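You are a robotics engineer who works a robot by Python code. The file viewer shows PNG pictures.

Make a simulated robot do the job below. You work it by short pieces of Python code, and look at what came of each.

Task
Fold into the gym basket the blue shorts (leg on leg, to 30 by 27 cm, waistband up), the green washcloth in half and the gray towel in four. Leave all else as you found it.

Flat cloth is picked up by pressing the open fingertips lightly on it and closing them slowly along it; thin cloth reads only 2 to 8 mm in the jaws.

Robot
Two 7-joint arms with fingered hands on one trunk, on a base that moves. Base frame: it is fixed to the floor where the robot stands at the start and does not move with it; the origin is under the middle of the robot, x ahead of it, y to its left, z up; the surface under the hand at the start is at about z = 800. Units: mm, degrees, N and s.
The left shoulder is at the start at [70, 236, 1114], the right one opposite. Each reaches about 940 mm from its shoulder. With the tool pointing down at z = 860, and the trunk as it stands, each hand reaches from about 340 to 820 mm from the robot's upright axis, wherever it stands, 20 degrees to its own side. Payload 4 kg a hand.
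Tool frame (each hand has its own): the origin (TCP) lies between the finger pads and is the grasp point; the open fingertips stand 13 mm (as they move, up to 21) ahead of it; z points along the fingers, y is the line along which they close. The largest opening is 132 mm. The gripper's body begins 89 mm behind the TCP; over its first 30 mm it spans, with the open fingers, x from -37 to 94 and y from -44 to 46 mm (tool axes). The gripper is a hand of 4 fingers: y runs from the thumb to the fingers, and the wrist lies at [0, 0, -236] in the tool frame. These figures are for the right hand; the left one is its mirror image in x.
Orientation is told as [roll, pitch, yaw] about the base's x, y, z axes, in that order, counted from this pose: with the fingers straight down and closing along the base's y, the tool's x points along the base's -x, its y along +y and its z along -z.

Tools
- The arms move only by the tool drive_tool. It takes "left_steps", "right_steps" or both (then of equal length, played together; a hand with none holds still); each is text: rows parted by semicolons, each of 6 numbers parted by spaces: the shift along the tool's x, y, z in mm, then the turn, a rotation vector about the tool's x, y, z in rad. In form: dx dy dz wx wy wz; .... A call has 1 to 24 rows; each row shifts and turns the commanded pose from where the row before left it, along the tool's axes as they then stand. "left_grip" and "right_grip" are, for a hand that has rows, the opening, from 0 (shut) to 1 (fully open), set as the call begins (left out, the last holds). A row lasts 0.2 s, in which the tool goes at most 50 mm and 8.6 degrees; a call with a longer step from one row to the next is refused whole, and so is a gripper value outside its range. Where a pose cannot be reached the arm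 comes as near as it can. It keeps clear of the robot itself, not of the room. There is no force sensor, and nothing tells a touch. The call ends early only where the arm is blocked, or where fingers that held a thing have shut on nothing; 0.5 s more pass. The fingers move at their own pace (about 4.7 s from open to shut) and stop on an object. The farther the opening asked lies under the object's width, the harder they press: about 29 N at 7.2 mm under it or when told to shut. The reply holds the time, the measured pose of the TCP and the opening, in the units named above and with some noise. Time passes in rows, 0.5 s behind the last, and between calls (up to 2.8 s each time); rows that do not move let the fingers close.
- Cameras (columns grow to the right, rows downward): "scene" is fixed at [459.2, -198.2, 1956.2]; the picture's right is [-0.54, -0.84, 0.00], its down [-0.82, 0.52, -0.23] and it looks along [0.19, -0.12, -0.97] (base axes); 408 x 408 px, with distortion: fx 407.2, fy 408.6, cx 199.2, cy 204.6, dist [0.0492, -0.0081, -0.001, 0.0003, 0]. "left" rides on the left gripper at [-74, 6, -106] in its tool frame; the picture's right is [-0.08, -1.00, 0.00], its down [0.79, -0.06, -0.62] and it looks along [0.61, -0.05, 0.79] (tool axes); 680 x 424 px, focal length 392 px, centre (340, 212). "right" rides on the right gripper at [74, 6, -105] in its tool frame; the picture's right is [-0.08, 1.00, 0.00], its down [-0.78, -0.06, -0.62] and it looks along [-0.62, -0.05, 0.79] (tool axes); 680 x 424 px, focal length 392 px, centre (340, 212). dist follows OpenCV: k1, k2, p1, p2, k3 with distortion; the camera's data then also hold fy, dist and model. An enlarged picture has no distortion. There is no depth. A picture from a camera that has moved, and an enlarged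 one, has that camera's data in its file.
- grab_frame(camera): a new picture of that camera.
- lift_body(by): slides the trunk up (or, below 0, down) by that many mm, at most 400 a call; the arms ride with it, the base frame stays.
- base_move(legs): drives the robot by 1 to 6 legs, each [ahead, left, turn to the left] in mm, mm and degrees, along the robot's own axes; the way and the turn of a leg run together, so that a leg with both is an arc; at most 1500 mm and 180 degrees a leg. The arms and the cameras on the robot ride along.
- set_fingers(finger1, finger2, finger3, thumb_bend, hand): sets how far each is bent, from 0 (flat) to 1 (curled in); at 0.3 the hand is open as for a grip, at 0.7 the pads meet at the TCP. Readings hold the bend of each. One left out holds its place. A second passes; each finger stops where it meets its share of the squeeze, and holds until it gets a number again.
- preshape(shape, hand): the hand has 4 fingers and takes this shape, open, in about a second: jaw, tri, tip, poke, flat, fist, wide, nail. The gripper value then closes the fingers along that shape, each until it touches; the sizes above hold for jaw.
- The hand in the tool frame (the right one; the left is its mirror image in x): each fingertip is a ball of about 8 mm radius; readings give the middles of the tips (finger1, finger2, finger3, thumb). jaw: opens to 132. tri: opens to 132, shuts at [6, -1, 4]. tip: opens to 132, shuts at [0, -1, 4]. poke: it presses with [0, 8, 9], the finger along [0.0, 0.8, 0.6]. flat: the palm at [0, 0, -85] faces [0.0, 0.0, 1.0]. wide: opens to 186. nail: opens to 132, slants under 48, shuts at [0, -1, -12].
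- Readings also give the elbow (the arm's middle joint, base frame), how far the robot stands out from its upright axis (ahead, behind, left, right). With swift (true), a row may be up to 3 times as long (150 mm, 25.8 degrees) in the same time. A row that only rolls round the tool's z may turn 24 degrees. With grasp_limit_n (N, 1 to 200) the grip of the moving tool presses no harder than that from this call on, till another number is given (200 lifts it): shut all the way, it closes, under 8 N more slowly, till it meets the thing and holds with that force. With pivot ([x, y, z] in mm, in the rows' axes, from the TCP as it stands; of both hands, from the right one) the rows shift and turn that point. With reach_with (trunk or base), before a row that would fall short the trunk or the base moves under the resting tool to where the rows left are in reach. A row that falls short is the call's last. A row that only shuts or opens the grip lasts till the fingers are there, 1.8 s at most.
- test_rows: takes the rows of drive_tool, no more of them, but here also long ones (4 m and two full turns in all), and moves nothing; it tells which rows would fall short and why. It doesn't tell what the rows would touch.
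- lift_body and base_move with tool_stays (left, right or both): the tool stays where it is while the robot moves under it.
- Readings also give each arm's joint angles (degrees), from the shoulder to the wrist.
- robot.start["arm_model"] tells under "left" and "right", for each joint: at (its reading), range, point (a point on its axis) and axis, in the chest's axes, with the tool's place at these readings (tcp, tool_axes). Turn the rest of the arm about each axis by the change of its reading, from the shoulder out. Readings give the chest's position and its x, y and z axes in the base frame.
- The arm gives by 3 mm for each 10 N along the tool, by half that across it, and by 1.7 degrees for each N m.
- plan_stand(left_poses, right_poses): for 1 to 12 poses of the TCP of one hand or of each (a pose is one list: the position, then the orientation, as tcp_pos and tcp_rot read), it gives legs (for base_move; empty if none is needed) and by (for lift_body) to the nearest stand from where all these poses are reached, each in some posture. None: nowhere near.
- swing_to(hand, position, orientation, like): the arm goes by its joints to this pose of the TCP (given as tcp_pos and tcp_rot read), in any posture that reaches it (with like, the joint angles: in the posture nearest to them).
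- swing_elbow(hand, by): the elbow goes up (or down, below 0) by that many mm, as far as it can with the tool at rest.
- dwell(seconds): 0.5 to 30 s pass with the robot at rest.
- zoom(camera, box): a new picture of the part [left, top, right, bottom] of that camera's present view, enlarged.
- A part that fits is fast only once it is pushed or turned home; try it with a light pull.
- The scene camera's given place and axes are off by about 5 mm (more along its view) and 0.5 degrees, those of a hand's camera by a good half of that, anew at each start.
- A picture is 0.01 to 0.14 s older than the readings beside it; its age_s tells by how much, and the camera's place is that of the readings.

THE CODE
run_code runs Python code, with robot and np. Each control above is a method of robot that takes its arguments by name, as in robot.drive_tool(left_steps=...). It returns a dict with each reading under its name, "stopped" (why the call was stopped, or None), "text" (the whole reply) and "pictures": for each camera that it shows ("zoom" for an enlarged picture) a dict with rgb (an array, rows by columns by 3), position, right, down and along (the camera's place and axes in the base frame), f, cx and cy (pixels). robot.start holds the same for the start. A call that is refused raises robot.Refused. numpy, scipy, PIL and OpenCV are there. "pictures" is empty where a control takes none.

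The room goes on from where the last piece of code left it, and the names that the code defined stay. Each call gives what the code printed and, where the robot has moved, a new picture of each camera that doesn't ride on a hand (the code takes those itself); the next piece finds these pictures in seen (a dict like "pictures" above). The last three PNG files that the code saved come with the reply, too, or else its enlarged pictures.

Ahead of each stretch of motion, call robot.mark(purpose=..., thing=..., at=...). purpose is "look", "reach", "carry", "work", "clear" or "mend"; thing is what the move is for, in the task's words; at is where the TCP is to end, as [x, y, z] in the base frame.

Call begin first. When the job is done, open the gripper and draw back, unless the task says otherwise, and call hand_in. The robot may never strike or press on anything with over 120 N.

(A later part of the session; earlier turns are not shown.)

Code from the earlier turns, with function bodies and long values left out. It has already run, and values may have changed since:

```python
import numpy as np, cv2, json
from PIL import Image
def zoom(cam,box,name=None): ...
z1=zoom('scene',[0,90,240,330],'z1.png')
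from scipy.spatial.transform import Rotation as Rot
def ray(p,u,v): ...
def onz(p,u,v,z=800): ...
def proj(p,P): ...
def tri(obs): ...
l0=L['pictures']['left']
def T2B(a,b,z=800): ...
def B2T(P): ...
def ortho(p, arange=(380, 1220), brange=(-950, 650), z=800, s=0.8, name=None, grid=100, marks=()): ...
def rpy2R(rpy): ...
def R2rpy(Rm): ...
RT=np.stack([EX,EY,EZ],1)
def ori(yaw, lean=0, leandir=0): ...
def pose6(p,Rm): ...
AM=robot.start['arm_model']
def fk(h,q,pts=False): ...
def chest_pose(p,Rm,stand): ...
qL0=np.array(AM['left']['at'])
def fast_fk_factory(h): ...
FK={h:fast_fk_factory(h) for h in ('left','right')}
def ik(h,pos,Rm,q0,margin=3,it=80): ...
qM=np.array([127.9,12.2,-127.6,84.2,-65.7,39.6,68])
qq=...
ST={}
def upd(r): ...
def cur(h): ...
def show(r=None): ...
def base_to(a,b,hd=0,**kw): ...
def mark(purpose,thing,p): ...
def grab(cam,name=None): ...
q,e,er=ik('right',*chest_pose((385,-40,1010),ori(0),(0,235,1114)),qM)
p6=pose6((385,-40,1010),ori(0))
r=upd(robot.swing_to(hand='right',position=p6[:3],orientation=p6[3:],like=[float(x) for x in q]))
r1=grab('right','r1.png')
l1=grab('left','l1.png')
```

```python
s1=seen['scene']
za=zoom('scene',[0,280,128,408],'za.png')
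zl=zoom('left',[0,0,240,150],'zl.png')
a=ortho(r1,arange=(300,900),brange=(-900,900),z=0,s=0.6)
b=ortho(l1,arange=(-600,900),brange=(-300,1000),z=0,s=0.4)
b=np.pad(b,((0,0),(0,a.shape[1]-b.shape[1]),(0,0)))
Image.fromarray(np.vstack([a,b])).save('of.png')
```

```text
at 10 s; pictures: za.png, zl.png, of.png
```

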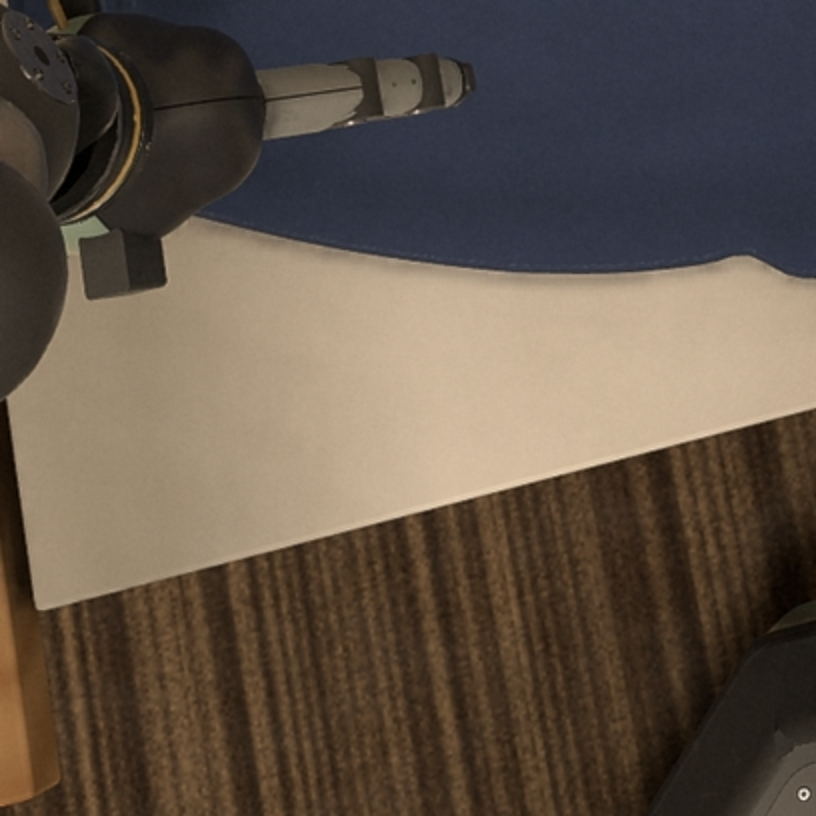

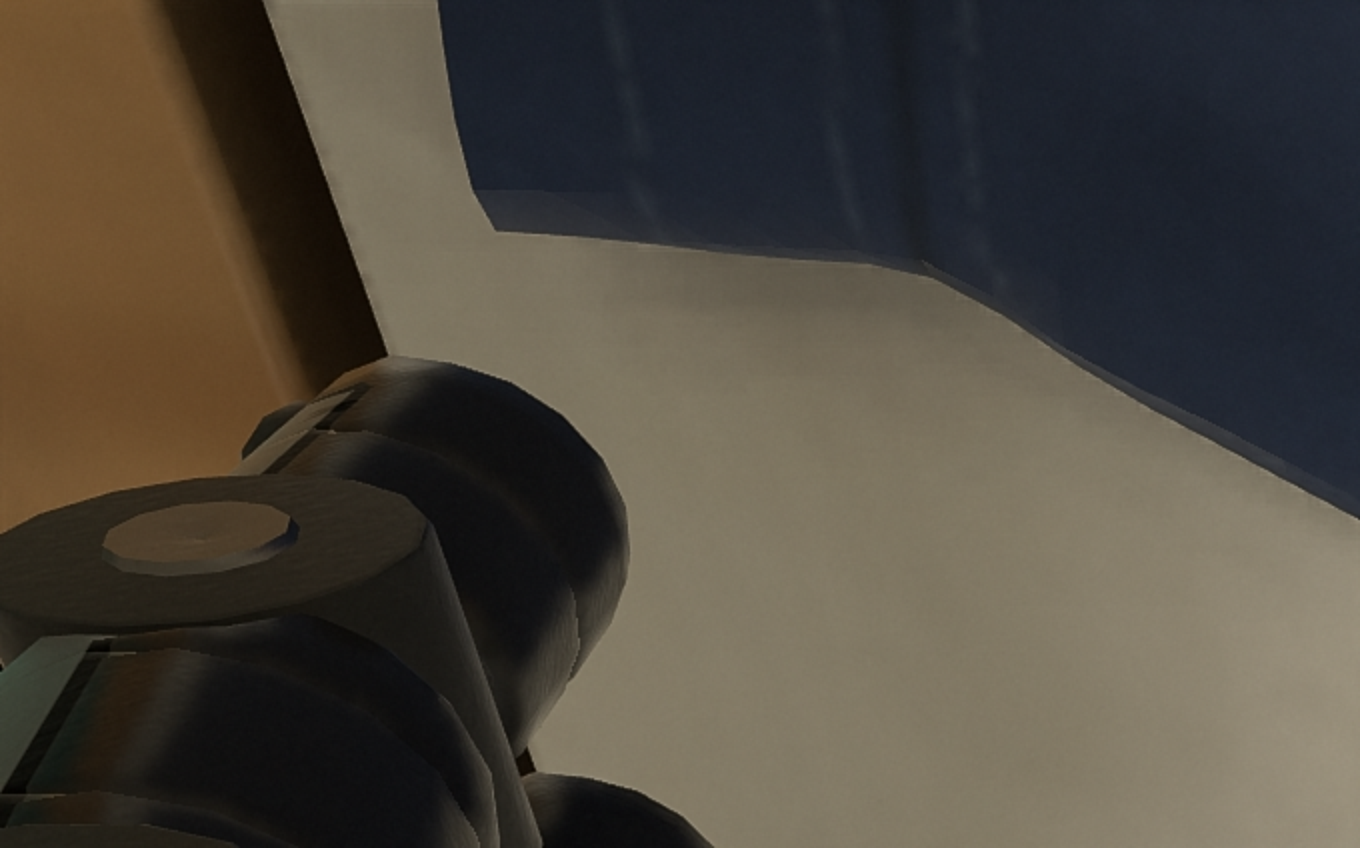

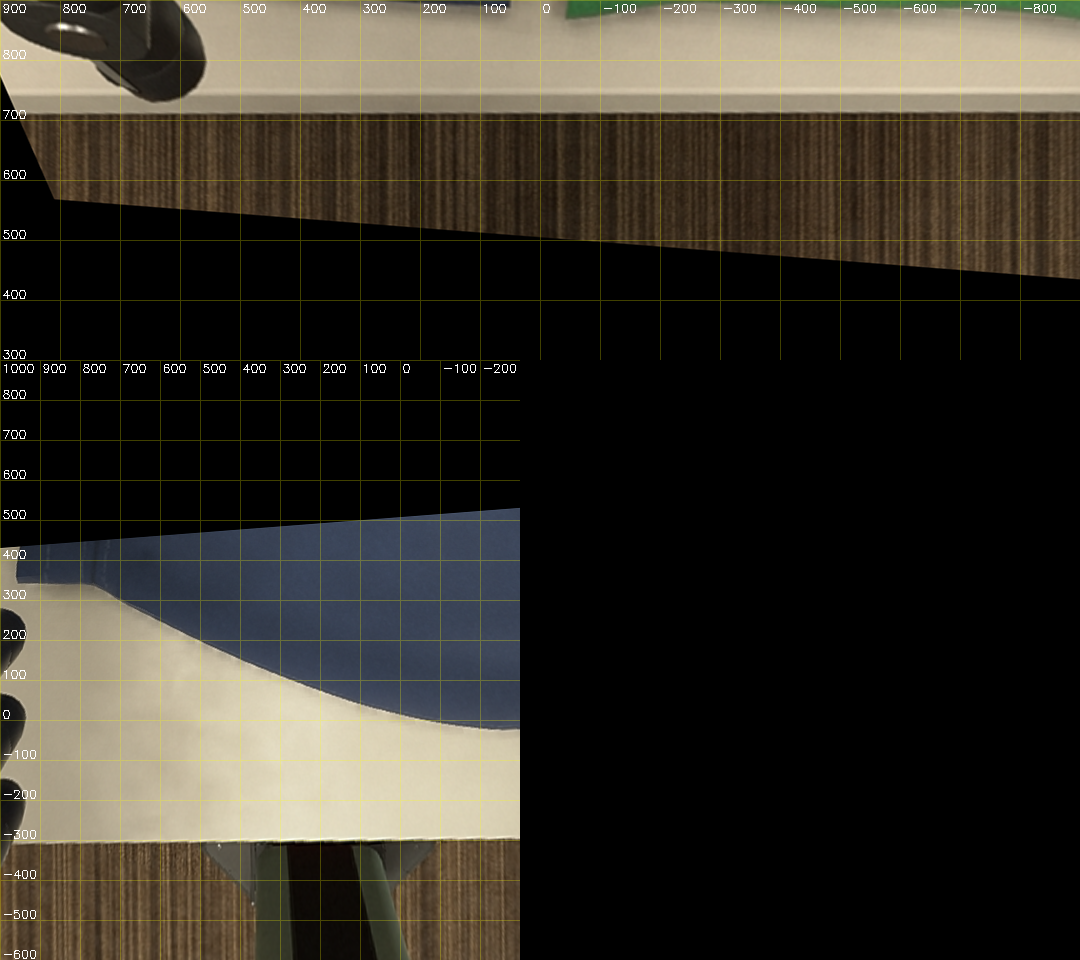

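```python
zl2=zoom('left',[100,220,200,320],'zl2.png')
zr=zoom('right',[0,0,340,140],'zr.png')
zr2=zoom('right',[440,0,680,150],'zr2.png')
for z in (600,700,800,850,900,1000):
    print(z,'scene corner',B2T(onz(za,58/2,780/2,z)).round(),'scene top edge',B2T(onz(za,22/2,640/2,z)).round(),'| left cam edge',B2T(onz(zl,160/2,20/2,z)).round(),B2T(onz(zl,290/2,370/2,z)).round(),'corner',B2T(onz(l1,146,262,z)).round())
print('table left edge',B2T(onz(zl,265/2,0,800)),B2T(onz(zl,388/2,352/2,800)),B2T(onz(za,38/2,610/2,800)))
print('waist corner near',B2T(onz(zl,496/2,231/2,802)),B2T(onz(zl,925/2,272/2,802)))
print('hemNO',tri([(r1,382,134),(z1,638/2,757/2)]),B2T(onz(r1,382,134,803)))
print('hemNI',tri([(r1,385,329),(z1,560/2,420/2)]),B2T(onz(r1,385,329,803)))
print('crotch',tri([(r1,526,337),(z1,333/2,434/2)]),B2T(onz(r1,526,337,803)))
```

```text
600 scene corner [347. 591. 600.] scene top edge [413. 599. 600.] | left cam edge [558. 651. 600.] [495. 651. 600.] corner [184. 616. 600.]
700 scene corner [358. 544. 700.] scene top edge [419. 552. 700.] | left cam edge [581. 581. 700.] [533. 581. 700.] corner [291. 554. 700.]
800 scene corner [369. 498. 800.] scene top edge [426. 505. 800.] | left cam edge [605. 511. 800.] [570. 511. 800.] corner [398. 492. 800.]
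850 scene corner [375. 474. 850.] scene top edge [429. 481. 850.] | left cam edge [617. 476. 850.] [589. 477. 850.] corner [452. 461. 850.]
900 scene corner [380. 451. 900.] scene top edge [432. 457. 900.] | left cam edge [629. 442. 900.] [608. 442. 900.] corner [506. 430. 900.]
1000 scene corner [ 391.  404. 1000.] scene top edge [ 438.  410. 1000.] | left cam edge [ 652.  372. 1000.] [ 646.  372. 1000.] corner [ 613.  368. 1000.]
table left edge [607.5842394  500.16486833 800.        ] [573.15961402 499.97409915 800.        ] [435.48818144 496.57877466 800.        ]
waist corner near [587.56152449 483.02498378 802.        ] [586.83955338 438.99381512 802.        ]
hemNO (array([ 447.04335351, -157.4967255 ,  798.38868533]), [2.5, 2.5]) [471.71729042 -10.36341519 803.        ]
hemNI (array([ 716.01030029, -247.79024128,  801.40869842]), [1.8, 1.8]) [755.38562618  -9.76572047 803.        ]
crotch (array([809.36614766, -78.70676466, 800.14517633]), [0.7, 0.7]) [788.29406905 179.56331358 803.        ]
at 10 s; pictures: zl2.png, zr.png, zr2.png
```

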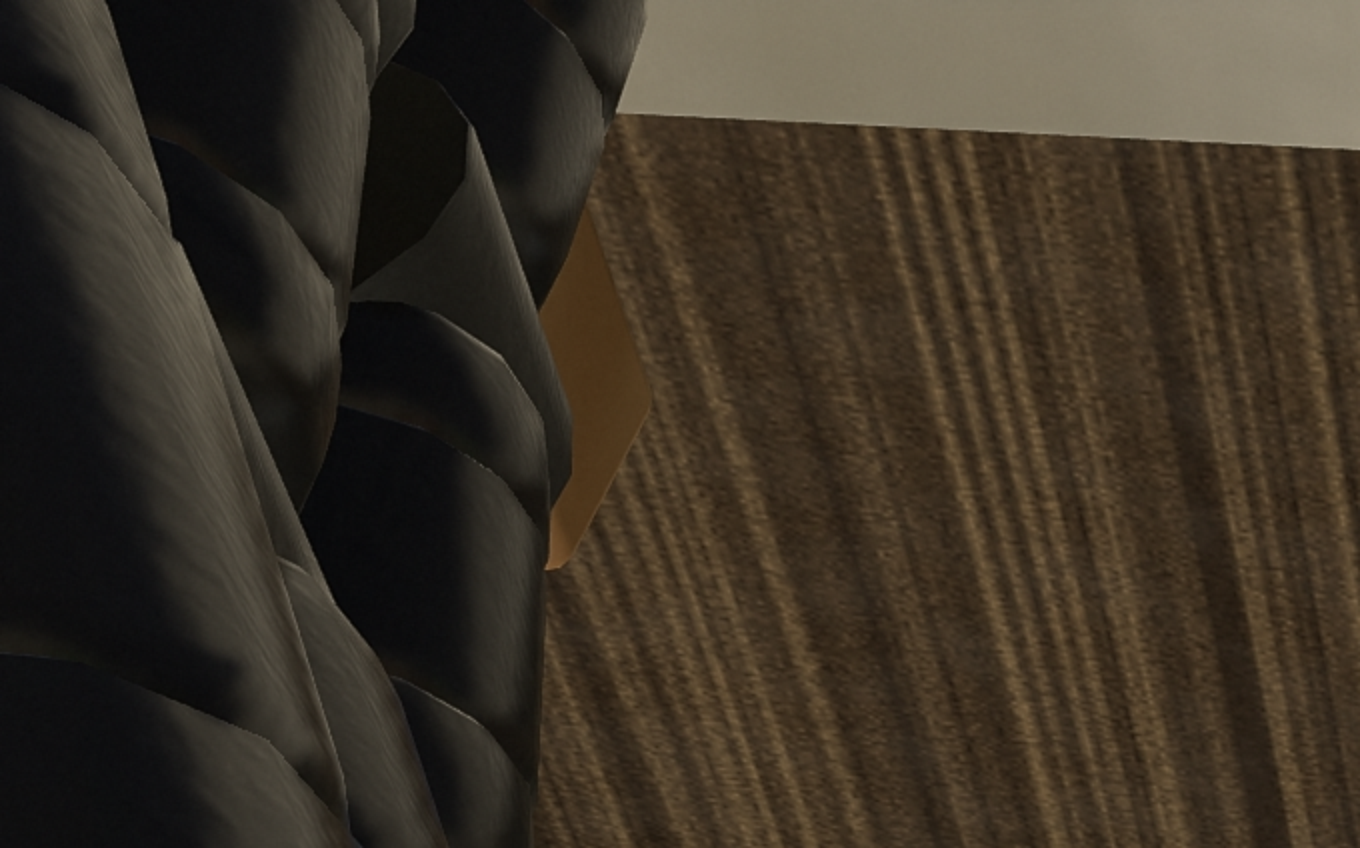

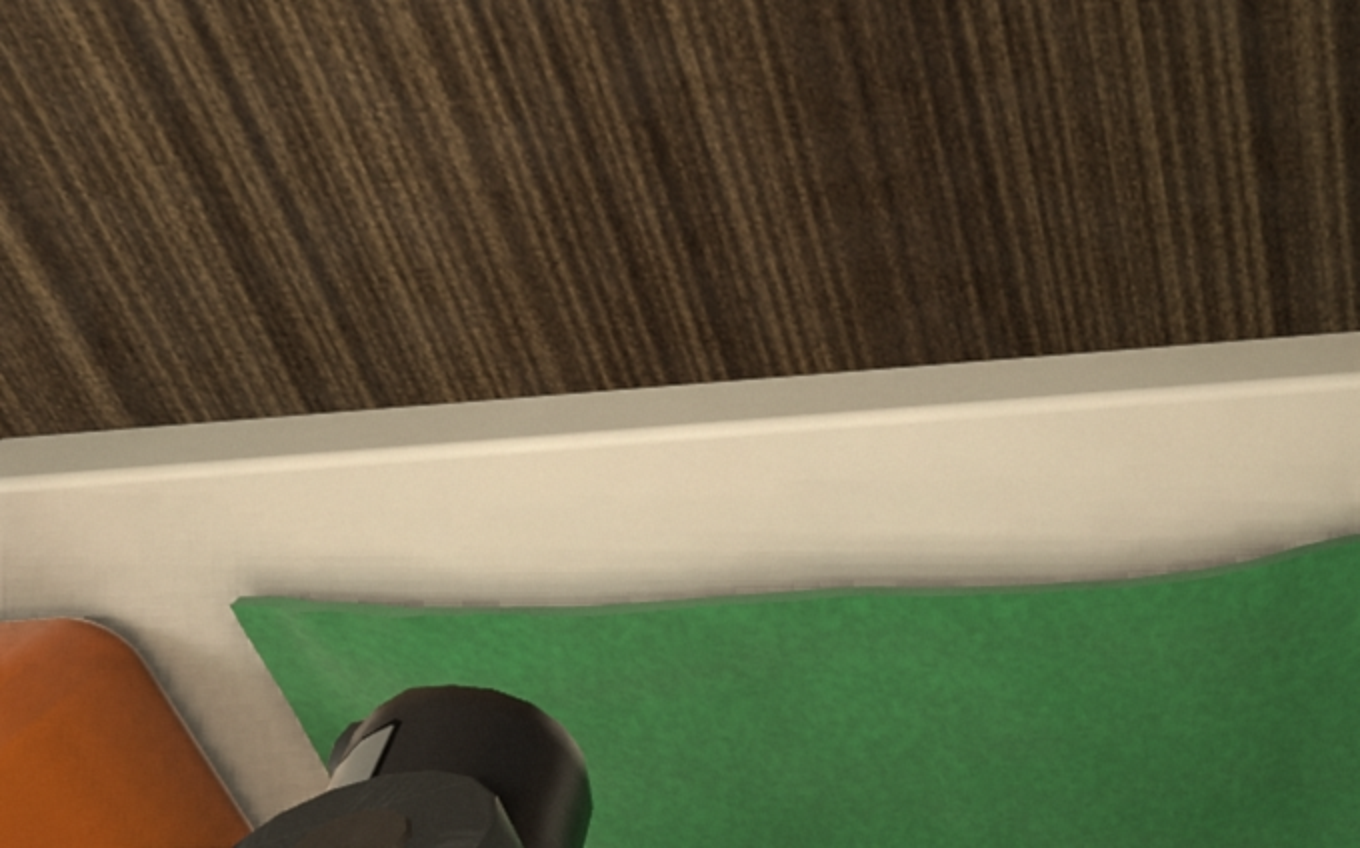

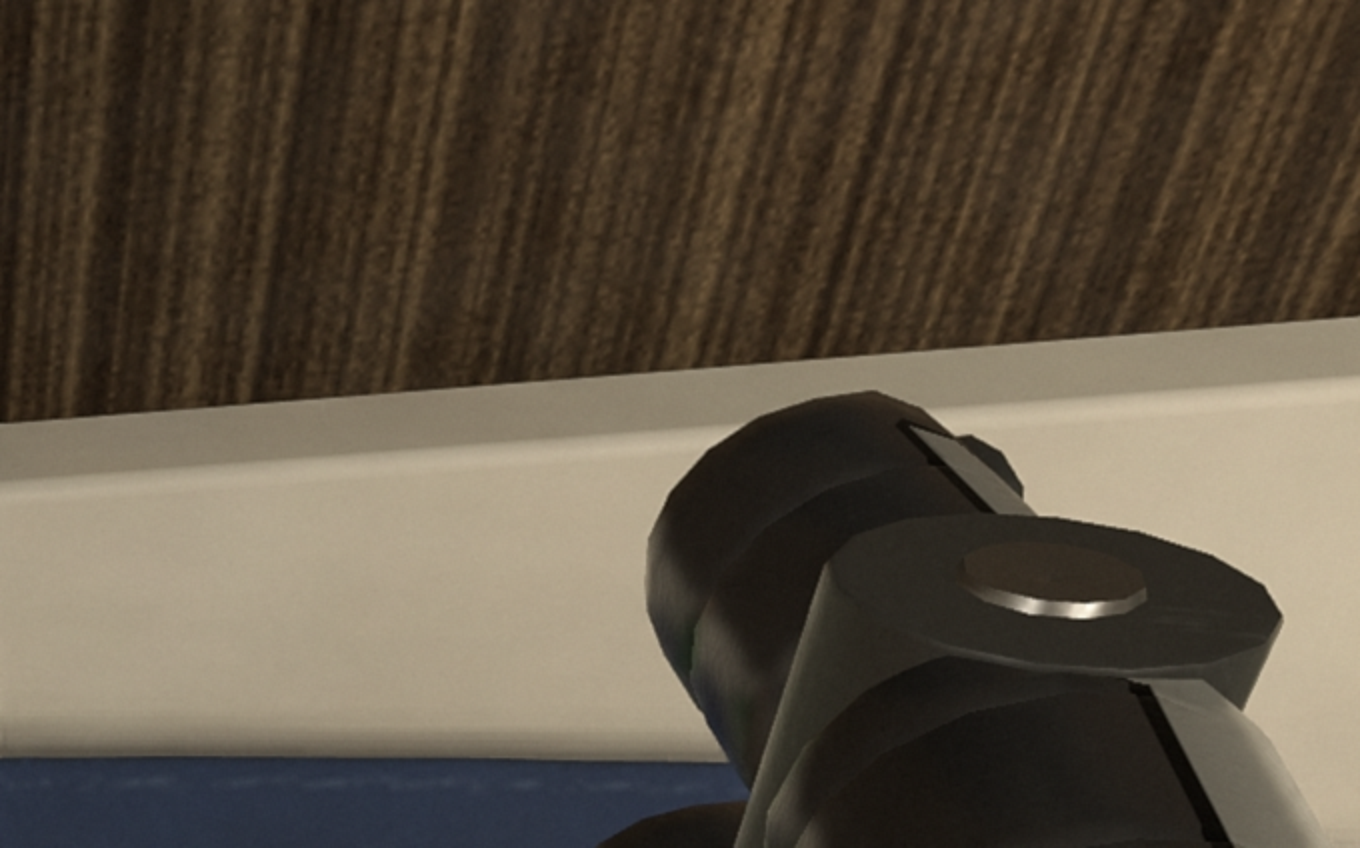

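```python
for z in (200,250,300): print(z,onz(l0,357,240,z).round(), onz(l0,262,228,z).round(), onz(l0,443,230,z).round())
qr=np.array(ST['right_joint angles']);ql=np.array(ST['left_joint angles'])
for stand in ((330,170,1114),(350,170,1114),(370,170,1114),(370,170,1180),(370,200,1114)):
    print(stand)
    for h,p,q0 in (('right',(1066,40,820),qr),('right',(1066,40,880),qr),('left',(950,450,820),ql)):
        q0=q0.copy(); q0[6]=-30
        q,e,er=ik(h,*chest_pose(p,ori(90),stand),q0,margin=2,it=200); print('  ',h,p,round(e),round(er,1),q.round())
for stand in ((130,170,1114),(80,170,1114),(30,170,1114)):
    print(stand)
    for h,p,q0 in (('right',(510,40,835),qr),('left',(620,450,835),ql)):
        for lean in (0,20,30):
            q0=q0.copy(); q0[6]=-30
            q,e,er=ik(h,*chest_pose(p,ori(90,lean),stand),q0,margin=2,it=200); print('  ',h,p,lean,round(e),round(er,1),q.round())
```

```text
200 [-101.   -4.  200.] [-76. 270. 200.] [ -44. -245.  200.]
250 [-56.   2. 250.] [-33. 260. 250.] [  -2. -224.  250.]
300 [-11.   9. 300.] [ 11. 250. 300.] [  39. -204.  300.]
(330, 170, 1114)
   right (1066, 40, 820) 11 1.3 [  99.   -7. -145.   26.  -65.   53.  -48.]
   right (1066, 40, 880) 14 1.7 [ 105.   -7. -145.   29.  -69.   56.  -50.]
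   left (950, 450, 820) 0 0.0 [ 117.   27. -140.   81.  -57.   30.  -39.]
(350, 170, 1114)
   right (1066, 40, 820) 0 0.0 [ 101.   -6. -145.   32.  -63.   52.  -44.]
   right (1066, 40, 880) 3 0.3 [ 105.   -7. -145.   30.  -71.   56.  -51.]
   left (950, 450, 820) 0 0.0 [ 119.   30. -140.   86.  -57.   27.  -37.]
(370, 170, 1114)
   right (1066, 40, 820) 0 0.0 [ 108.   -0. -145.   51.  -53.   47.  -31.]
   right (1066, 40, 880) 0 0.0 [ 114.   -1. -145.   51.  -58.   52.  -35.]
   left (950, 450, 820) 0 0.0 [ 121.   32. -139.   92.  -58.   25.  -35.]
(370, 170, 1180)
   right (1066, 40, 820) 0 0.0 [ 101.   -1. -145.   48.  -50.   43.  -31.]
   right (1066, 40, 880) 0 0.0 [ 108.   -0. -145.   51.  -53.   47.  -31.]
   left (950, 450, 820) 0 0.0 [ 113.   31. -140.   90.  -52.   20.  -34.]
(370, 200, 1114)
   right (1066, 40, 820) 0 0.0 [ 109.    3. -145.   53.  -53.   46.  -34.]
   right (1066, 40, 880) 0 0.0 [ 114.    2. -145.   52.  -58.   51.  -37.]
   left (950, 450, 820) 0 0.0 [ 119.   30. -137.   92.  -58.   24.  -31.]
(130, 170, 1114)
   right (510, 40, 835) 0 0 0.0 [ 124.   29. -123.  133.  -59.   12.    9.]
   right (510, 40, 835) 20 19 1.4 [ 107.   29. -104.  142.  -82.  -12.   22.]
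   right (510, 40, 835) 30 43 2.8 [ 110.   20. -112.  142.  -82.  -23.   32.]
   left (620, 450, 835) 0 0 0.0 [ 128.   43. -137.  113.  -62.   17.  -27.]
   left (620, 450, 835) 20 0 0.0 [ 133.   51. -142.  130.  -55.   -8.  -21.]
   left (620, 450, 835) 30 0 0.0 [ 134.   55. -145.  137.  -52.  -23.  -21.]
(80, 170, 1114)
   right (510, 40, 835) 0 0 0.0 [ 124.   27. -126.  123.  -58.   15.    1.]
   right (510, 40, 835) 20 0 0.0 [ 124.   26. -124.  138.  -62.  -11.   15.]
   right (510, 40, 835) 30 7 0.4 [ 109.   28. -110.  142.  -82.  -25.   24.]
   left (620, 450, 835) 0 0 0.0 [ 125.   37. -138.  102.  -60.   22.  -31.]
   left (620, 450, 835) 20 0 0.0 [ 131.   46. -142.  120.  -52.   -4.  -24.]
   left (620, 450, 835) 30 0 0.0 [ 132.   50. -145.  127.  -47.  -19.  -24.]
(30, 170, 1114)
   right (510, 40, 835) 0 0 0.0 [ 123.   24. -128.  113.  -57.   19.   -6.]
   right (510, 40, 835) 20 0 0.0 [ 124.   27. -126.  129.  -59.   -8.    6.]
   right (510, 40, 835) 30 0 0.0 [ 123.   25. -127.  135.  -61.  -23.   14.]
   left (620, 450, 835) 0 0 0.0 [ 121.   31. -139.   89.  -59.   27.  -36.]
   left (620, 450, 835) 20 0 0.0 [ 127.   41. -141.  110.  -49.    0.  -28.]
   left (620, 450, 835) 30 0 0.0 [ 129.   45. -145.  118.  -43.  -14.  -27.]
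at 10 s; pictures: none, as the robot has not moved
```

```python
from scipy.interpolate import PchipInterpolator
from scipy.spatial.transform import Slerp
CMD={}
def sync(*hs):
    for h in (hs or ('left','right')):
        p,Rm=cur(h); CMD[h]=(B2T(p),Rm)
def rows_from(h,poses):
    p0,R0=CMD[h]; out=[]
    for p,Rm in poses:
        d=R0.T@(RT@(np.array(p,float)-p0)); w=Rot.from_matrix(R0.T@Rm).as_rotvec()
        out.append(' '.join('%.2f'%x for x in d)+' '+' '.join('%.5f'%x for x in w)); p0,R0=np.array(p,float),Rm
    return '; '.join(out)
def path(h,wps,n,ease=0.7,ts=None):
    # wps: list of (p,R or None); smooth curve from the commanded pose through them, n rows
    P=[CMD[h][0]];Rs=[CMD[h][1]]
    for p,Rm in wps: P.append(np.array(p,float)); Rs.append(Rs[-1] if Rm is None else Rm)
    P=np.array(P)
    if ts is None:
        seg=[max(np.linalg.norm(P[i+1]-P[i]),np.degrees(Rot.from_matrix(Rs[i].T@Rs[i+1]).magnitude())*5.8,1e-3) for i in range(len(P)-1)]
        ts=np.r_[0,np.cumsum(seg)]
    else: ts=np.r_[0,ts]
    ts=ts/ts[-1]; u=np.arange(1,n+1)/n; u=np.clip((1-ease)*u+ease*(0.5-0.5*np.cos(np.pi*u)),0,1)
    f=PchipInterpolator(ts,P,axis=0); sl=Slerp(ts,Rot.from_matrix(Rs))
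    return [(f(x),sl(x).as_matrix()) for x in u]
def maxstep(h,poses):
    p0,R0=CMD[h]; m=0;a=0
    for p,Rm in poses:
        m=max(m,np.linalg.norm(p-p0)); a=max(a,np.degrees(Rot.from_matrix(R0.T@Rm).magnitude())); p0,R0=p,Rm
    return m,a
def play(left=None,right=None,gl=None,gr=None,test=False,quiet=False,**kw):
    args=dict(kw); ps={'left':left,'right':right}
    for h,g in (('left',gl),('right',gr)):
        if ps[h] is not None:
            args[h+'_steps']=rows_from(h,ps[h])
            if g is not None and not test: args[h+'_grip']=float(min(1,g/132))
    if test:
        r=robot.test_rows(**{k:v for k,v in args.items() if k.endswith('_steps')}); print('TEST',r['text'][:700]); return r
    r=upd(robot.drive_tool(**args))
    for h in ps:
        if ps[h] is not None: CMD[h]=(np.array(ps[h][-1][0],float),ps[h][-1][1])
    if r.get('stopped'): print(r['text'][:600]); sync()
    if not quiet:
        show(r); print('  meas-cmd',{h:(B2T(cur(h)[0])-CMD[h][0]).round(1).tolist() for h in ps if ps[h] is not None})
    return r
def go(left=None,right=None,v=45,nmin=2,ts=None,ease=0.7,**kw):
    for n in range(nmin,25):
        ps={h:(path(h,w,n,ease,ts) if w is not None else None) for h,w in (('left',left),('right',right))}
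        ms=[maxstep(h,p) for h,p in ps.items() if p is not None]
        if all(m<=v and a<=8.4 for m,a in ms): break
    else:
        assert all(m<=49.9 and a<=8.55 for m,a in ms),ms
    return play(ps['left'],ps['right'],**kw)
mark('reach','blue shorts',(1066,40,870))
base_to(365,180); sync()
WL=[((950,450,880),ori(90))]; WR=[((1066,40,880),ori(90))]
go(WL,WR,test=True)
```

```text
left [951.6 289.4 941.7] z [-0.01 -0.   -1.  ] y [-0.01  1.   -0.  ] open 131.8 q [128, 12, -128, 84, -66, 40, -112]
right [ 753.1  -85.4 1009.4] z [-0.  0. -1.] y [-0.01  1.    0.  ] open 132.0 q [155, 51, -127, 130, -81, 40, 68]
base [361. 183.] 0.5 chest z 1113.2 t 13.0
TEST every row is in reach
left fingertips at the last pose, as now bent (base frame): [[979.0, 172.0, 876.0], [972.0, 150.0, 876.0], [965.0, 128.0, 876.0], [1114.0, 103.0, 877.0]]
right fingertips at the last pose, as now bent (base frame): [[946.0, -299.0, 876.0], [953.0, -277.0, 876.0], [960.0, -255.0, 876.0], [1094.0, -324.0, 877.0]]
at 13 s; pictures: scene
```

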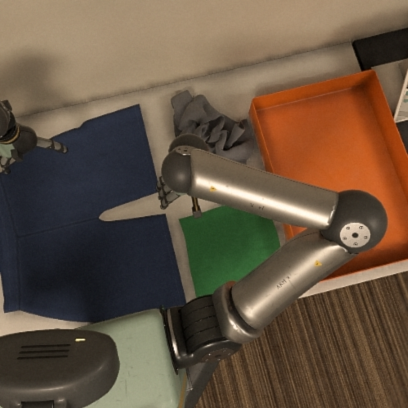

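```python
l2=grab('left'); r2=grab('right')
go(WL,WR,gl=52,gr=52,nmin=13)
print(ST['left_fingertips'],ST['right_fingertips'])
l3=grab('left','l3.png'); r3=grab('right','r3.png')
Image.fromarray(np.vstack([l2['rgb'],r2['rgb']])).save('lr2.png')
```

```text
left [948.5 450.8 881. ] z [ 0.   -0.01 -1.  ] y [-1.  0. -0.] open 51.0 q [119, 35, -123, 89, -75, 24, -41]
right [1065.5   39.6  880.4] z [ 0. -0. -1.] y [-1. -0. -0.] open 51.9 q [112, 2, -138, 47, -68, 47, -44]
base [361. 183.] 0.5 chest z 1113.3 t 17.2
  meas-cmd {'left': [-1.5, 0.8, 1.0], 'right': [-0.5, -0.4, 0.4]}
[[-23.2, 33.9, 5.7], [-0.3, 33.7, 4.6], [23.1, 33.9, 5.1], [0.1, -34.9, 4.5]] [[23.2, 34.7, 4.5], [-0.3, 33.7, 4.5], [-22.6, 34.0, 5.4], [-0.3, -36.6, 3.9]]
at 17 s; pictures: scene, l3.png, r3.png, lr2.png
```

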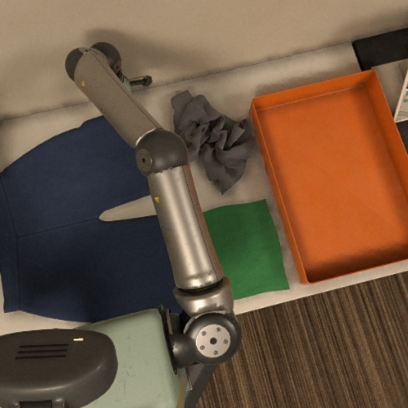

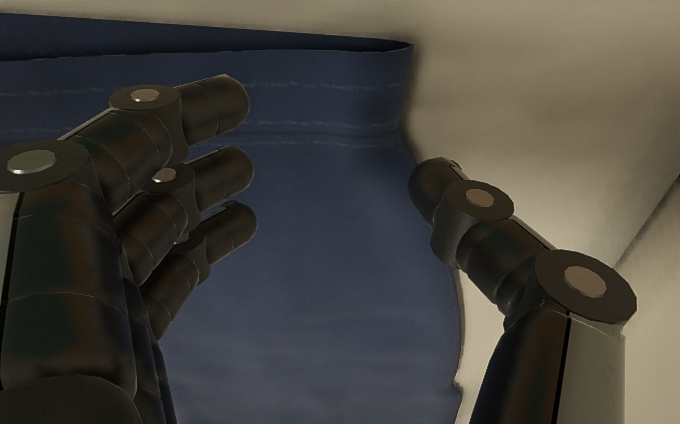

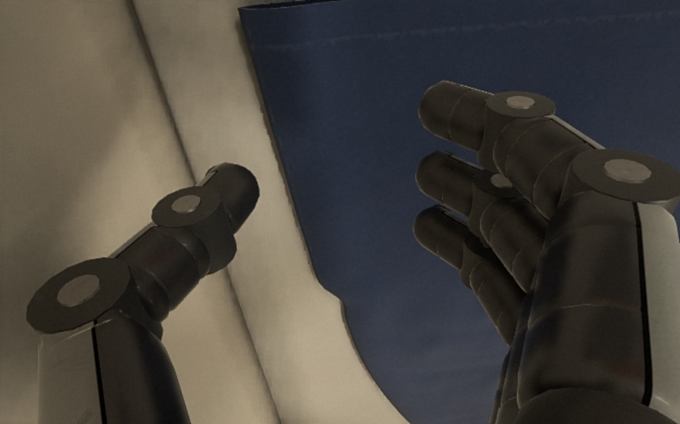

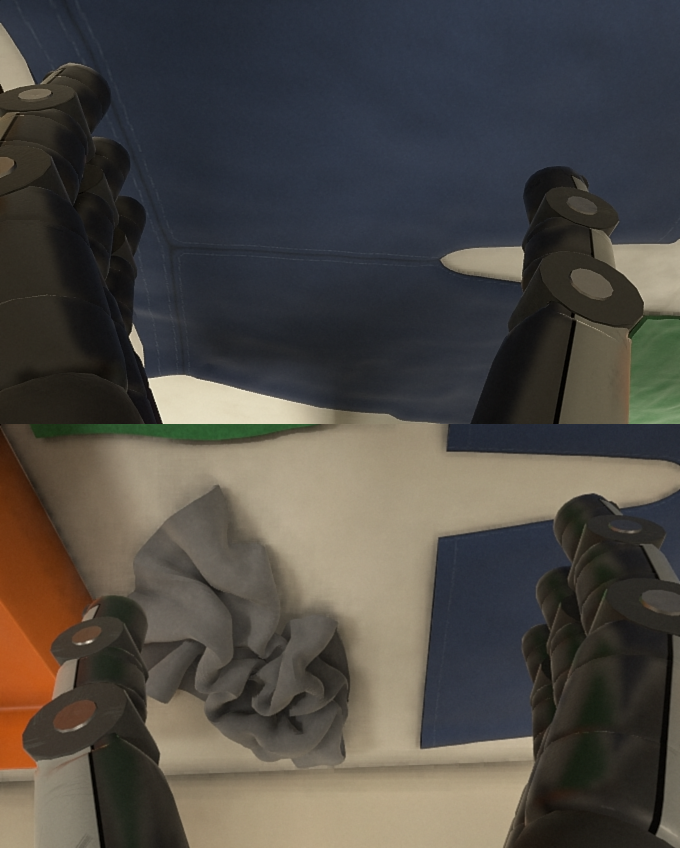

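```python
def tips(h):
    p,Rm=cur(h); return [B2T(p+Rm@np.array(t)) for t in ST[h+'_fingertips']]
a=ortho(l3,arange=(860,1060),brange=(300,520),z=804,s=3,grid=20,marks=tips('left'))
b=ortho(r3,arange=(980,1180),brange=(-40,180),z=804,s=3,grid=20,marks=tips('right'))
Image.fromarray((np.clip(np.hstack([a,b])*1.5,0,255)).astype(np.uint8)).save('o.png')
def triT(obs): X,e=tri(obs); return B2T(X).round(1),e
print('hemFO',triT([(r3,238,8),(r2,420,748-424),(z1,471/2,47/2)]),triT([(r3,238,8),(r2,420,748-424)]))
print('notch',triT([(r3,341,298),(l3,455,384),(z1,272/2,124/2)]))
print('crotch',triT([(l2,440,261),(r1,526,337)]),triT([(l2,440,261),(r1,526,337),(z1,333/2,434/2)]))
print('waist corner far',B2T(onz(l3,413,44,804)),'cw',B2T(onz(l2,172,246,805)),'near waist',B2T(onz(l2,187,375,803)))
```

```text
hemFO (array([1105.6,   -5.6,  809.5]), [1.3, 1.1, 1.8]) (array([1104.2,   -6.2,  809.9]), [0.7, 0.7])
notch (array([1078.1,  183.8,  802.2]), [1.8, 2.4, 3.1])
crotch (array([788.7, 183.3, 801.9]), [3.2, 3.2]) (array([790.3, 183.2, 802.1]), [4.0, 2.7, 1.7])
waist corner far [980.21946816 479.0751989  804.        ] cw [787.77458154 417.21743409 805.        ] near waist [574.66178122 437.24989906 803.        ]
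at 17 s; pictures: o.png
```

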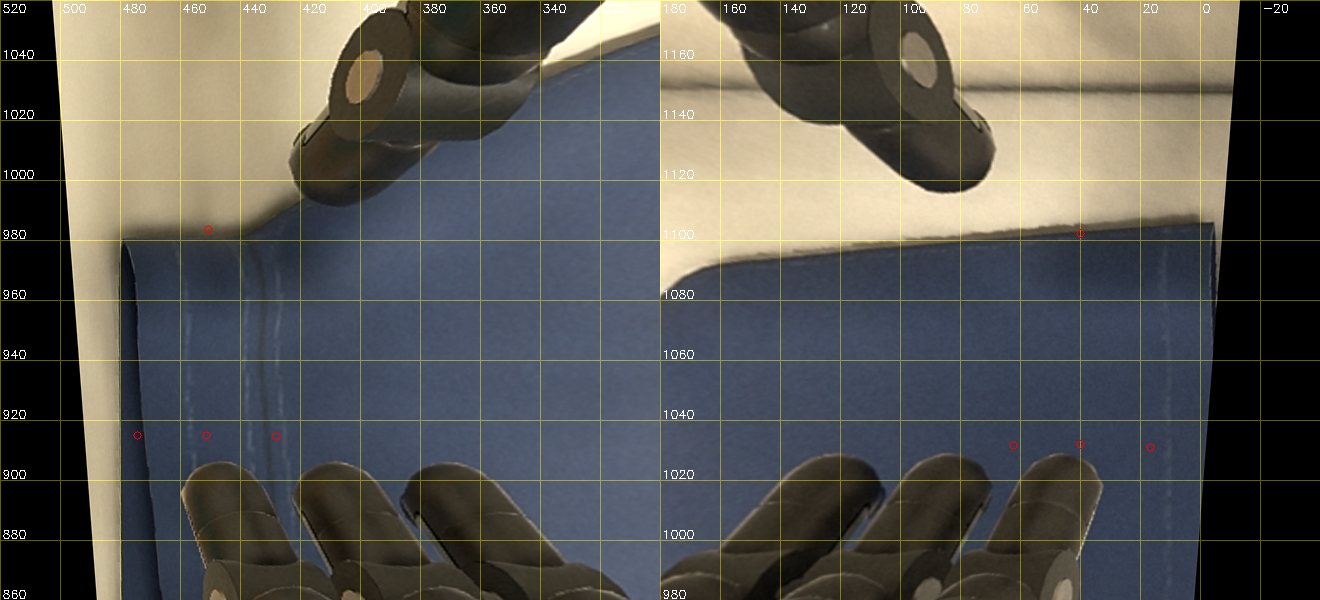

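```python
mark('reach','blue shorts',(1059,38,815))
go([((939,442,830),None),((939,442,816),None)],[((1059,38,830),None),((1059,38,816),None)],v=20,ease=1)
print(ST['left_fingertips'],ST['right_fingertips'],ST['left_bend'],ST['right_bend'])
l4=grab('left','l.png'); r4=grab('right','r.png')
```

```text
left [938.  442.5 817.4] z [ 0.   -0.01 -1.  ] y [-1.  0. -0.] open 51.0 q [113, 36, -124, 92, -69, 18, -37]
right [1058.4   37.3  817. ] z [ 0. -0. -1.] y [-1. -0.  0.] open 52.1 q [105, 6, -131, 50, -68, 36, -43]
base [362. 183.] 0.5 chest z 1113.7 t 18.8
  meas-cmd {'left': [-1.0, 0.5, 1.4], 'right': [-0.6, -0.7, 1.0]}
[[-23.2, 33.9, 5.7], [-0.3, 33.7, 4.6], [23.1, 33.9, 5.1], [0.1, -34.9, 4.5]] [[23.2, 34.7, 4.5], [-0.3, 33.7, 4.5], [-22.6, 34.0, 5.4], [-0.3, -36.6, 3.9]] [0.54, 0.54, 0.54, 0.55] [0.54, 0.54, 0.54, 0.54]
at 19 s; pictures: scene, l.png, r.png
```

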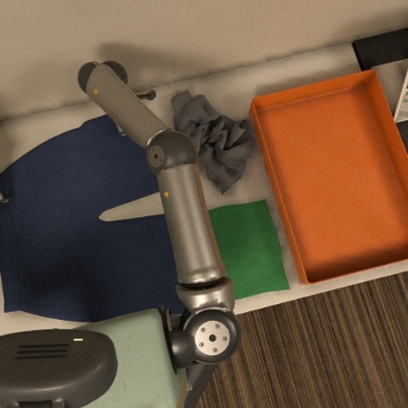

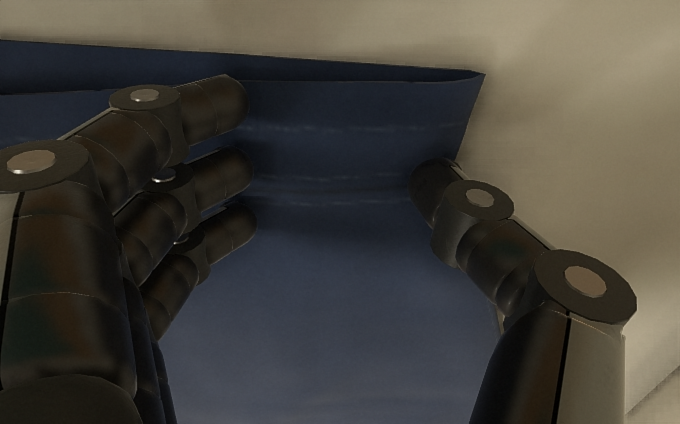

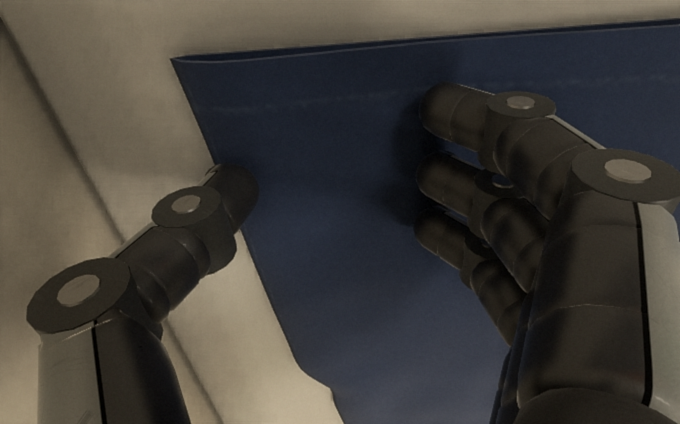

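```python
go([((939,442,812),None)],[((1059,38,812),None)],v=20,nmin=1)
print(ST['left_fingertips'],ST['right_fingertips'],ST['left_bend'],ST['right_bend'])
l5=grab('left','l.png'); r5=grab('right','r.png')
```

```text
left [937.7 442.5 816.1] z [-0. -0. -1.] y [-1.  0.  0.] open 51.3 q [113, 35, -124, 92, -69, 18, -37]
right [1058.5   37.2  816.3] z [-0.  0. -1.] y [-1. -0.  0.] open 52.4 q [105, 5, -132, 49, -68, 37, -44]
base [361. 183.] 0.5 chest z 1113.6 t 19.4
  meas-cmd {'left': [-1.3, 0.5, 4.1], 'right': [-0.5, -0.8, 4.3]}
[[-23.2, 32.7, 4.5], [0.2, 33.4, 5.1], [22.8, 33.8, 5.0], [0.1, -34.9, 4.5]] [[23.2, 34.7, 4.5], [-0.3, 33.7, 4.5], [-22.6, 34.0, 5.4], [-0.3, -36.6, 3.9]] [0.55, 0.55, 0.55, 0.55] [0.54, 0.54, 0.54, 0.54]
at 19 s; pictures: scene, l.png, r.png
```

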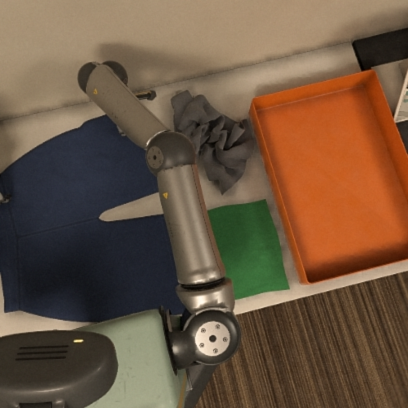

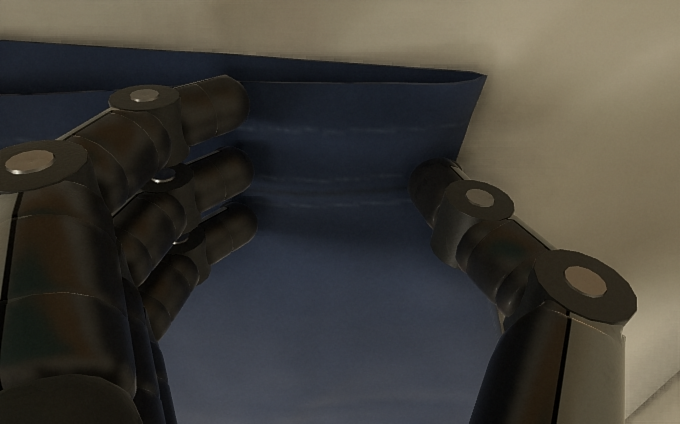

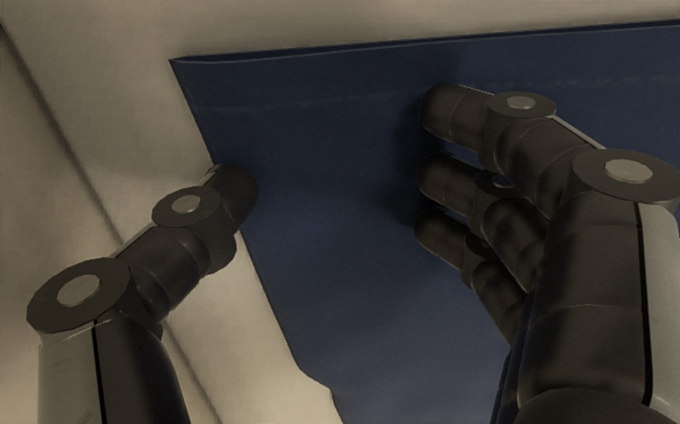

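```python
def pinch_rows(h,shift,z,n=9,hold=2):
    p0,Rm=CMD[h]; out=[]
    for i in range(1,n+hold+1):
        p=p0+np.array([shift[0],shift[1],0])*min(1,i/n); p[2]=z; out.append((p,Rm))
    return out
mark('work','blue shorts',(1036,38,816))
play(pinch_rows('left',(-22,0),813),pinch_rows('right',(-22,0),813.5),gl=0,gr=0)
print(ST['left_fingertips'],ST['right_fingertips'],ST['left_bend'],ST['right_bend'])
l5=grab('left','l.png'); r5=grab('right','r.png')
```

```text
left [915.  442.  817.1] z [ 0.   -0.01 -1.  ] y [-1.  0. -0.] open 0.0 q [114, 38, -124, 98, -69, 16, -34]
right [1035.4   37.7  817.7] z [ 0. -0. -1.] y [-1. -0. -0.] open 1.5 q [107, 10, -127, 60, -68, 31, -39]
base [361. 183.] 0.5 chest z 1113.5 t 22.1
  meas-cmd {'left': [-2.0, -0.0, 4.1], 'right': [-1.6, -0.3, 4.2]}
[[-23.1, 5.1, 6.3], [0.2, 9.4, 6.6], [23.0, 4.5, 6.3], [-0.2, -12.6, 5.0]] [[23.6, 5.3, 6.3], [-0.1, 6.1, 5.8], [-22.5, 7.3, 7.7], [0.4, -16.1, 5.0]] [0.71, 0.69, 0.71, 0.69] [0.71, 0.7, 0.7, 0.66]
at 23 s; pictures: scene, l.png, r.png
```

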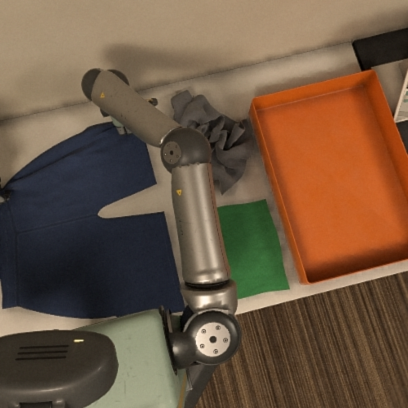

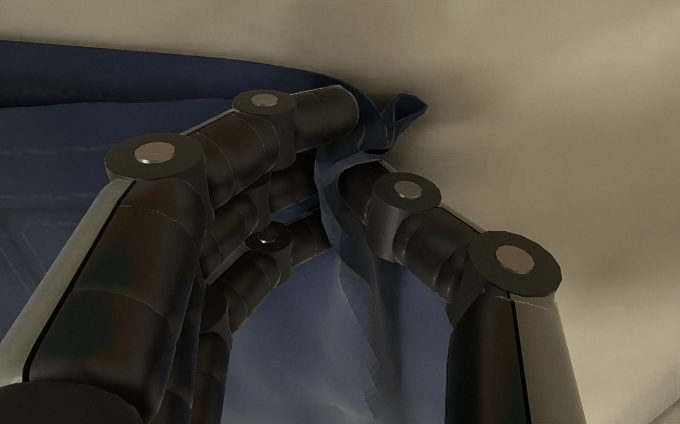

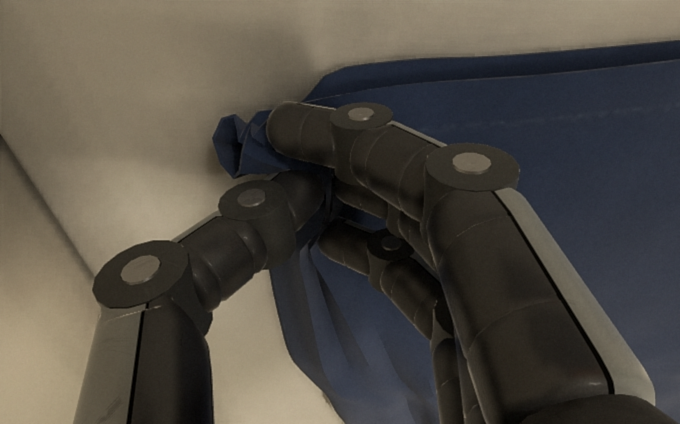

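```python
zoom('left',[240,60,480,260],'zl.png'); zoom('right',[180,60,420,260],'zr.png')
z=zoom('scene',[0,90,240,330]); ortho(z,arange=(420,1160),brange=(-80,520),z=803,s=1.3,grid=50,name='o.png')
```

```text
at 23 s; pictures: zl.png, zr.png, o.png
```

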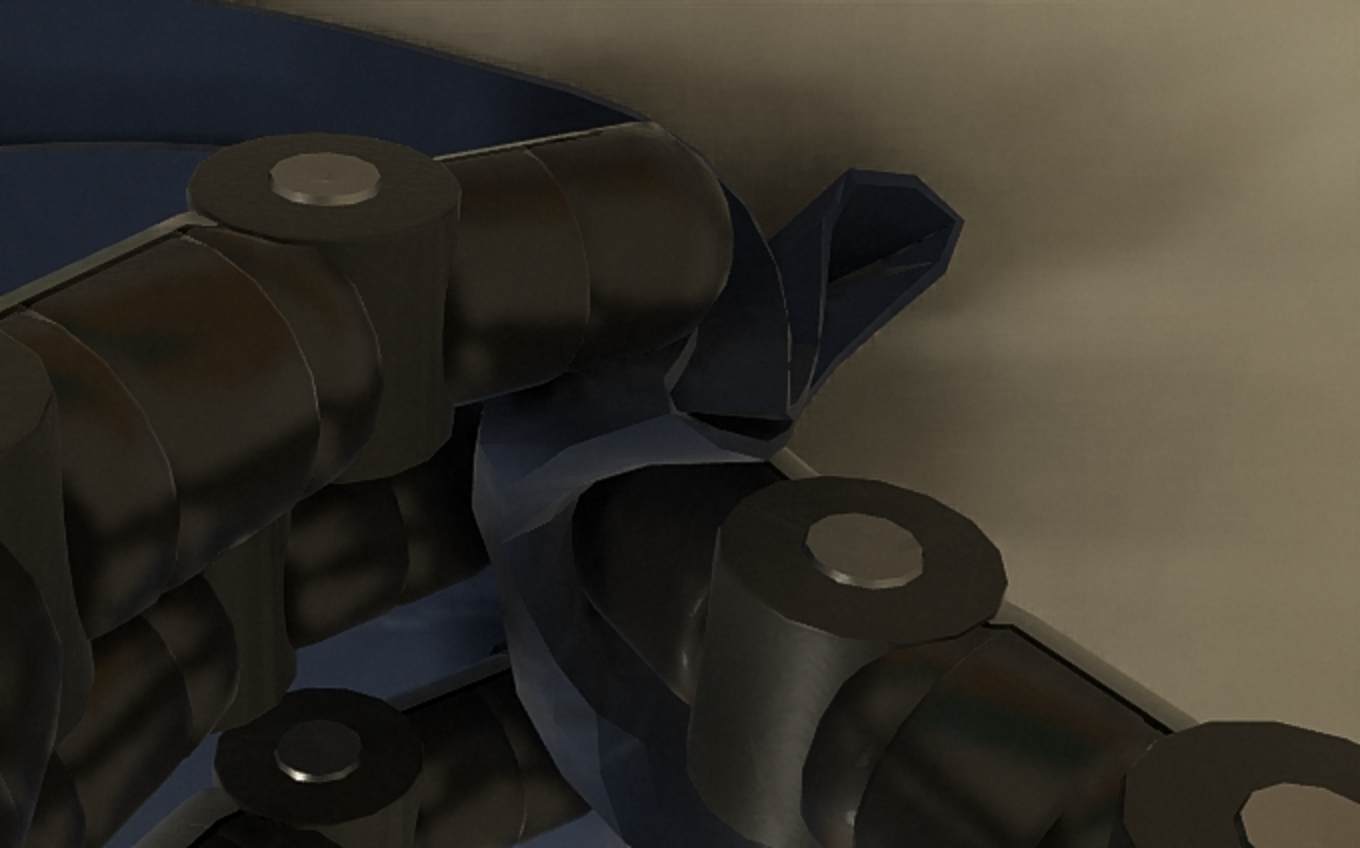

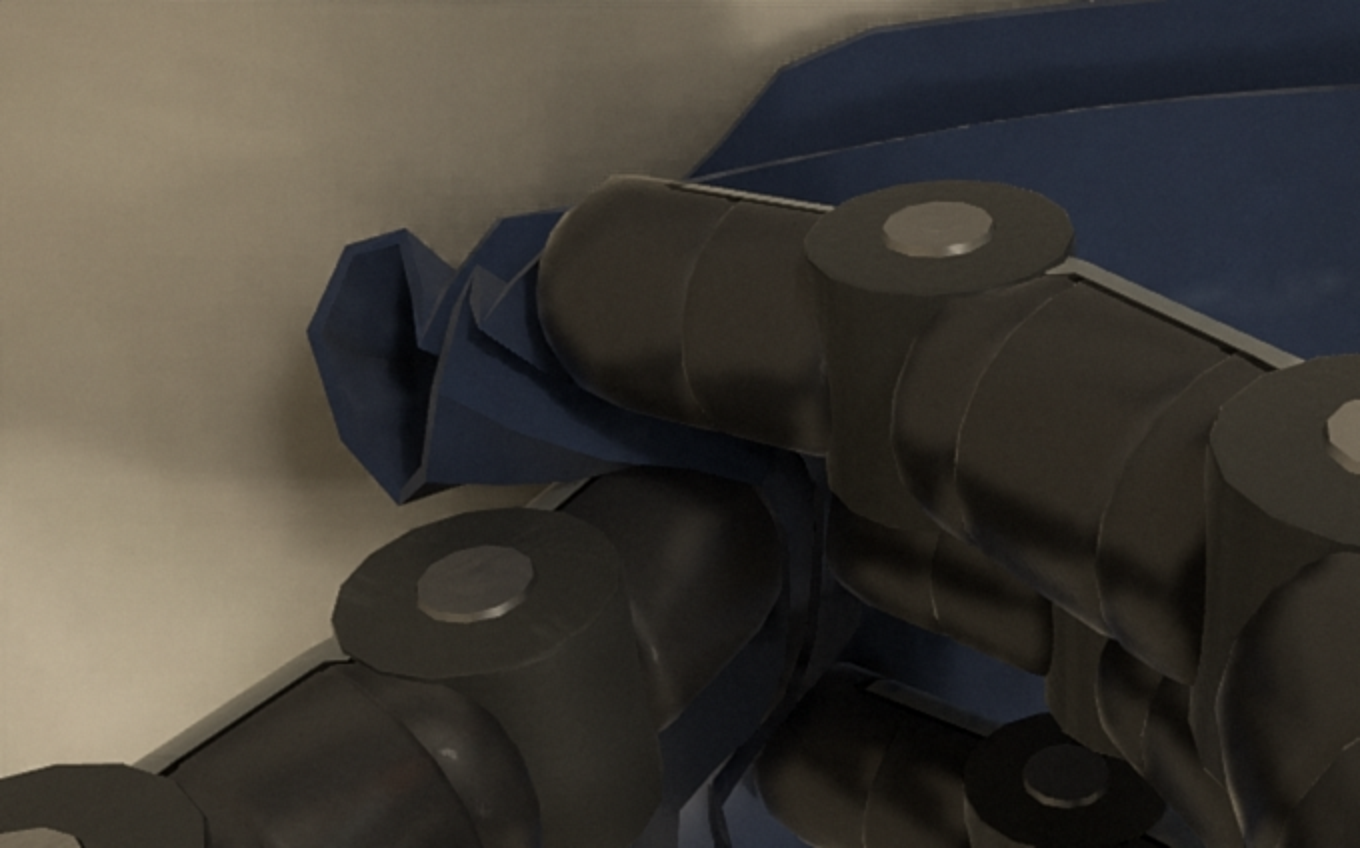

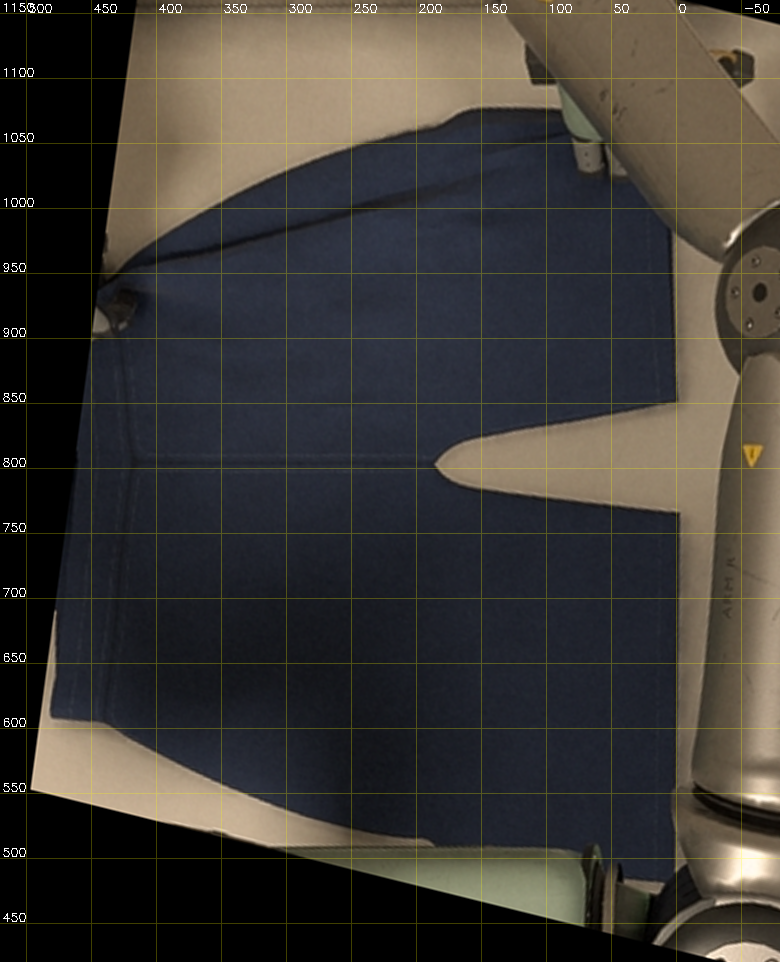

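```python
mark('mend','blue shorts',(1068,38,816))
play(pinch_rows('left',(32,0),814,n=13,hold=1),pinch_rows('right',(32,0),814.5,n=13,hold=1),gl=76,gr=76)
l5=grab('left','l.png'); r5=grab('right','r.png')
```

```text
left [948.9 442.2 816.7] z [-0. -0. -1.] y [-1.  0.  0.] open 76.1 q [112, 34, -124, 89, -69, 19, -38]
right [1068.5   37.8  816.3] z [-0. -0. -1.] y [-1.  0.  0.] open 75.5 q [104, 2, -134, 43, -68, 41, -46]
base [362. 183.] 0.5 chest z 1113.5 t 26.2
  meas-cmd {'left': [-0.1, 0.2, 2.7], 'right': [-0.5, -0.2, 1.8]}
at 26 s; pictures: scene, l.png, r.png
```

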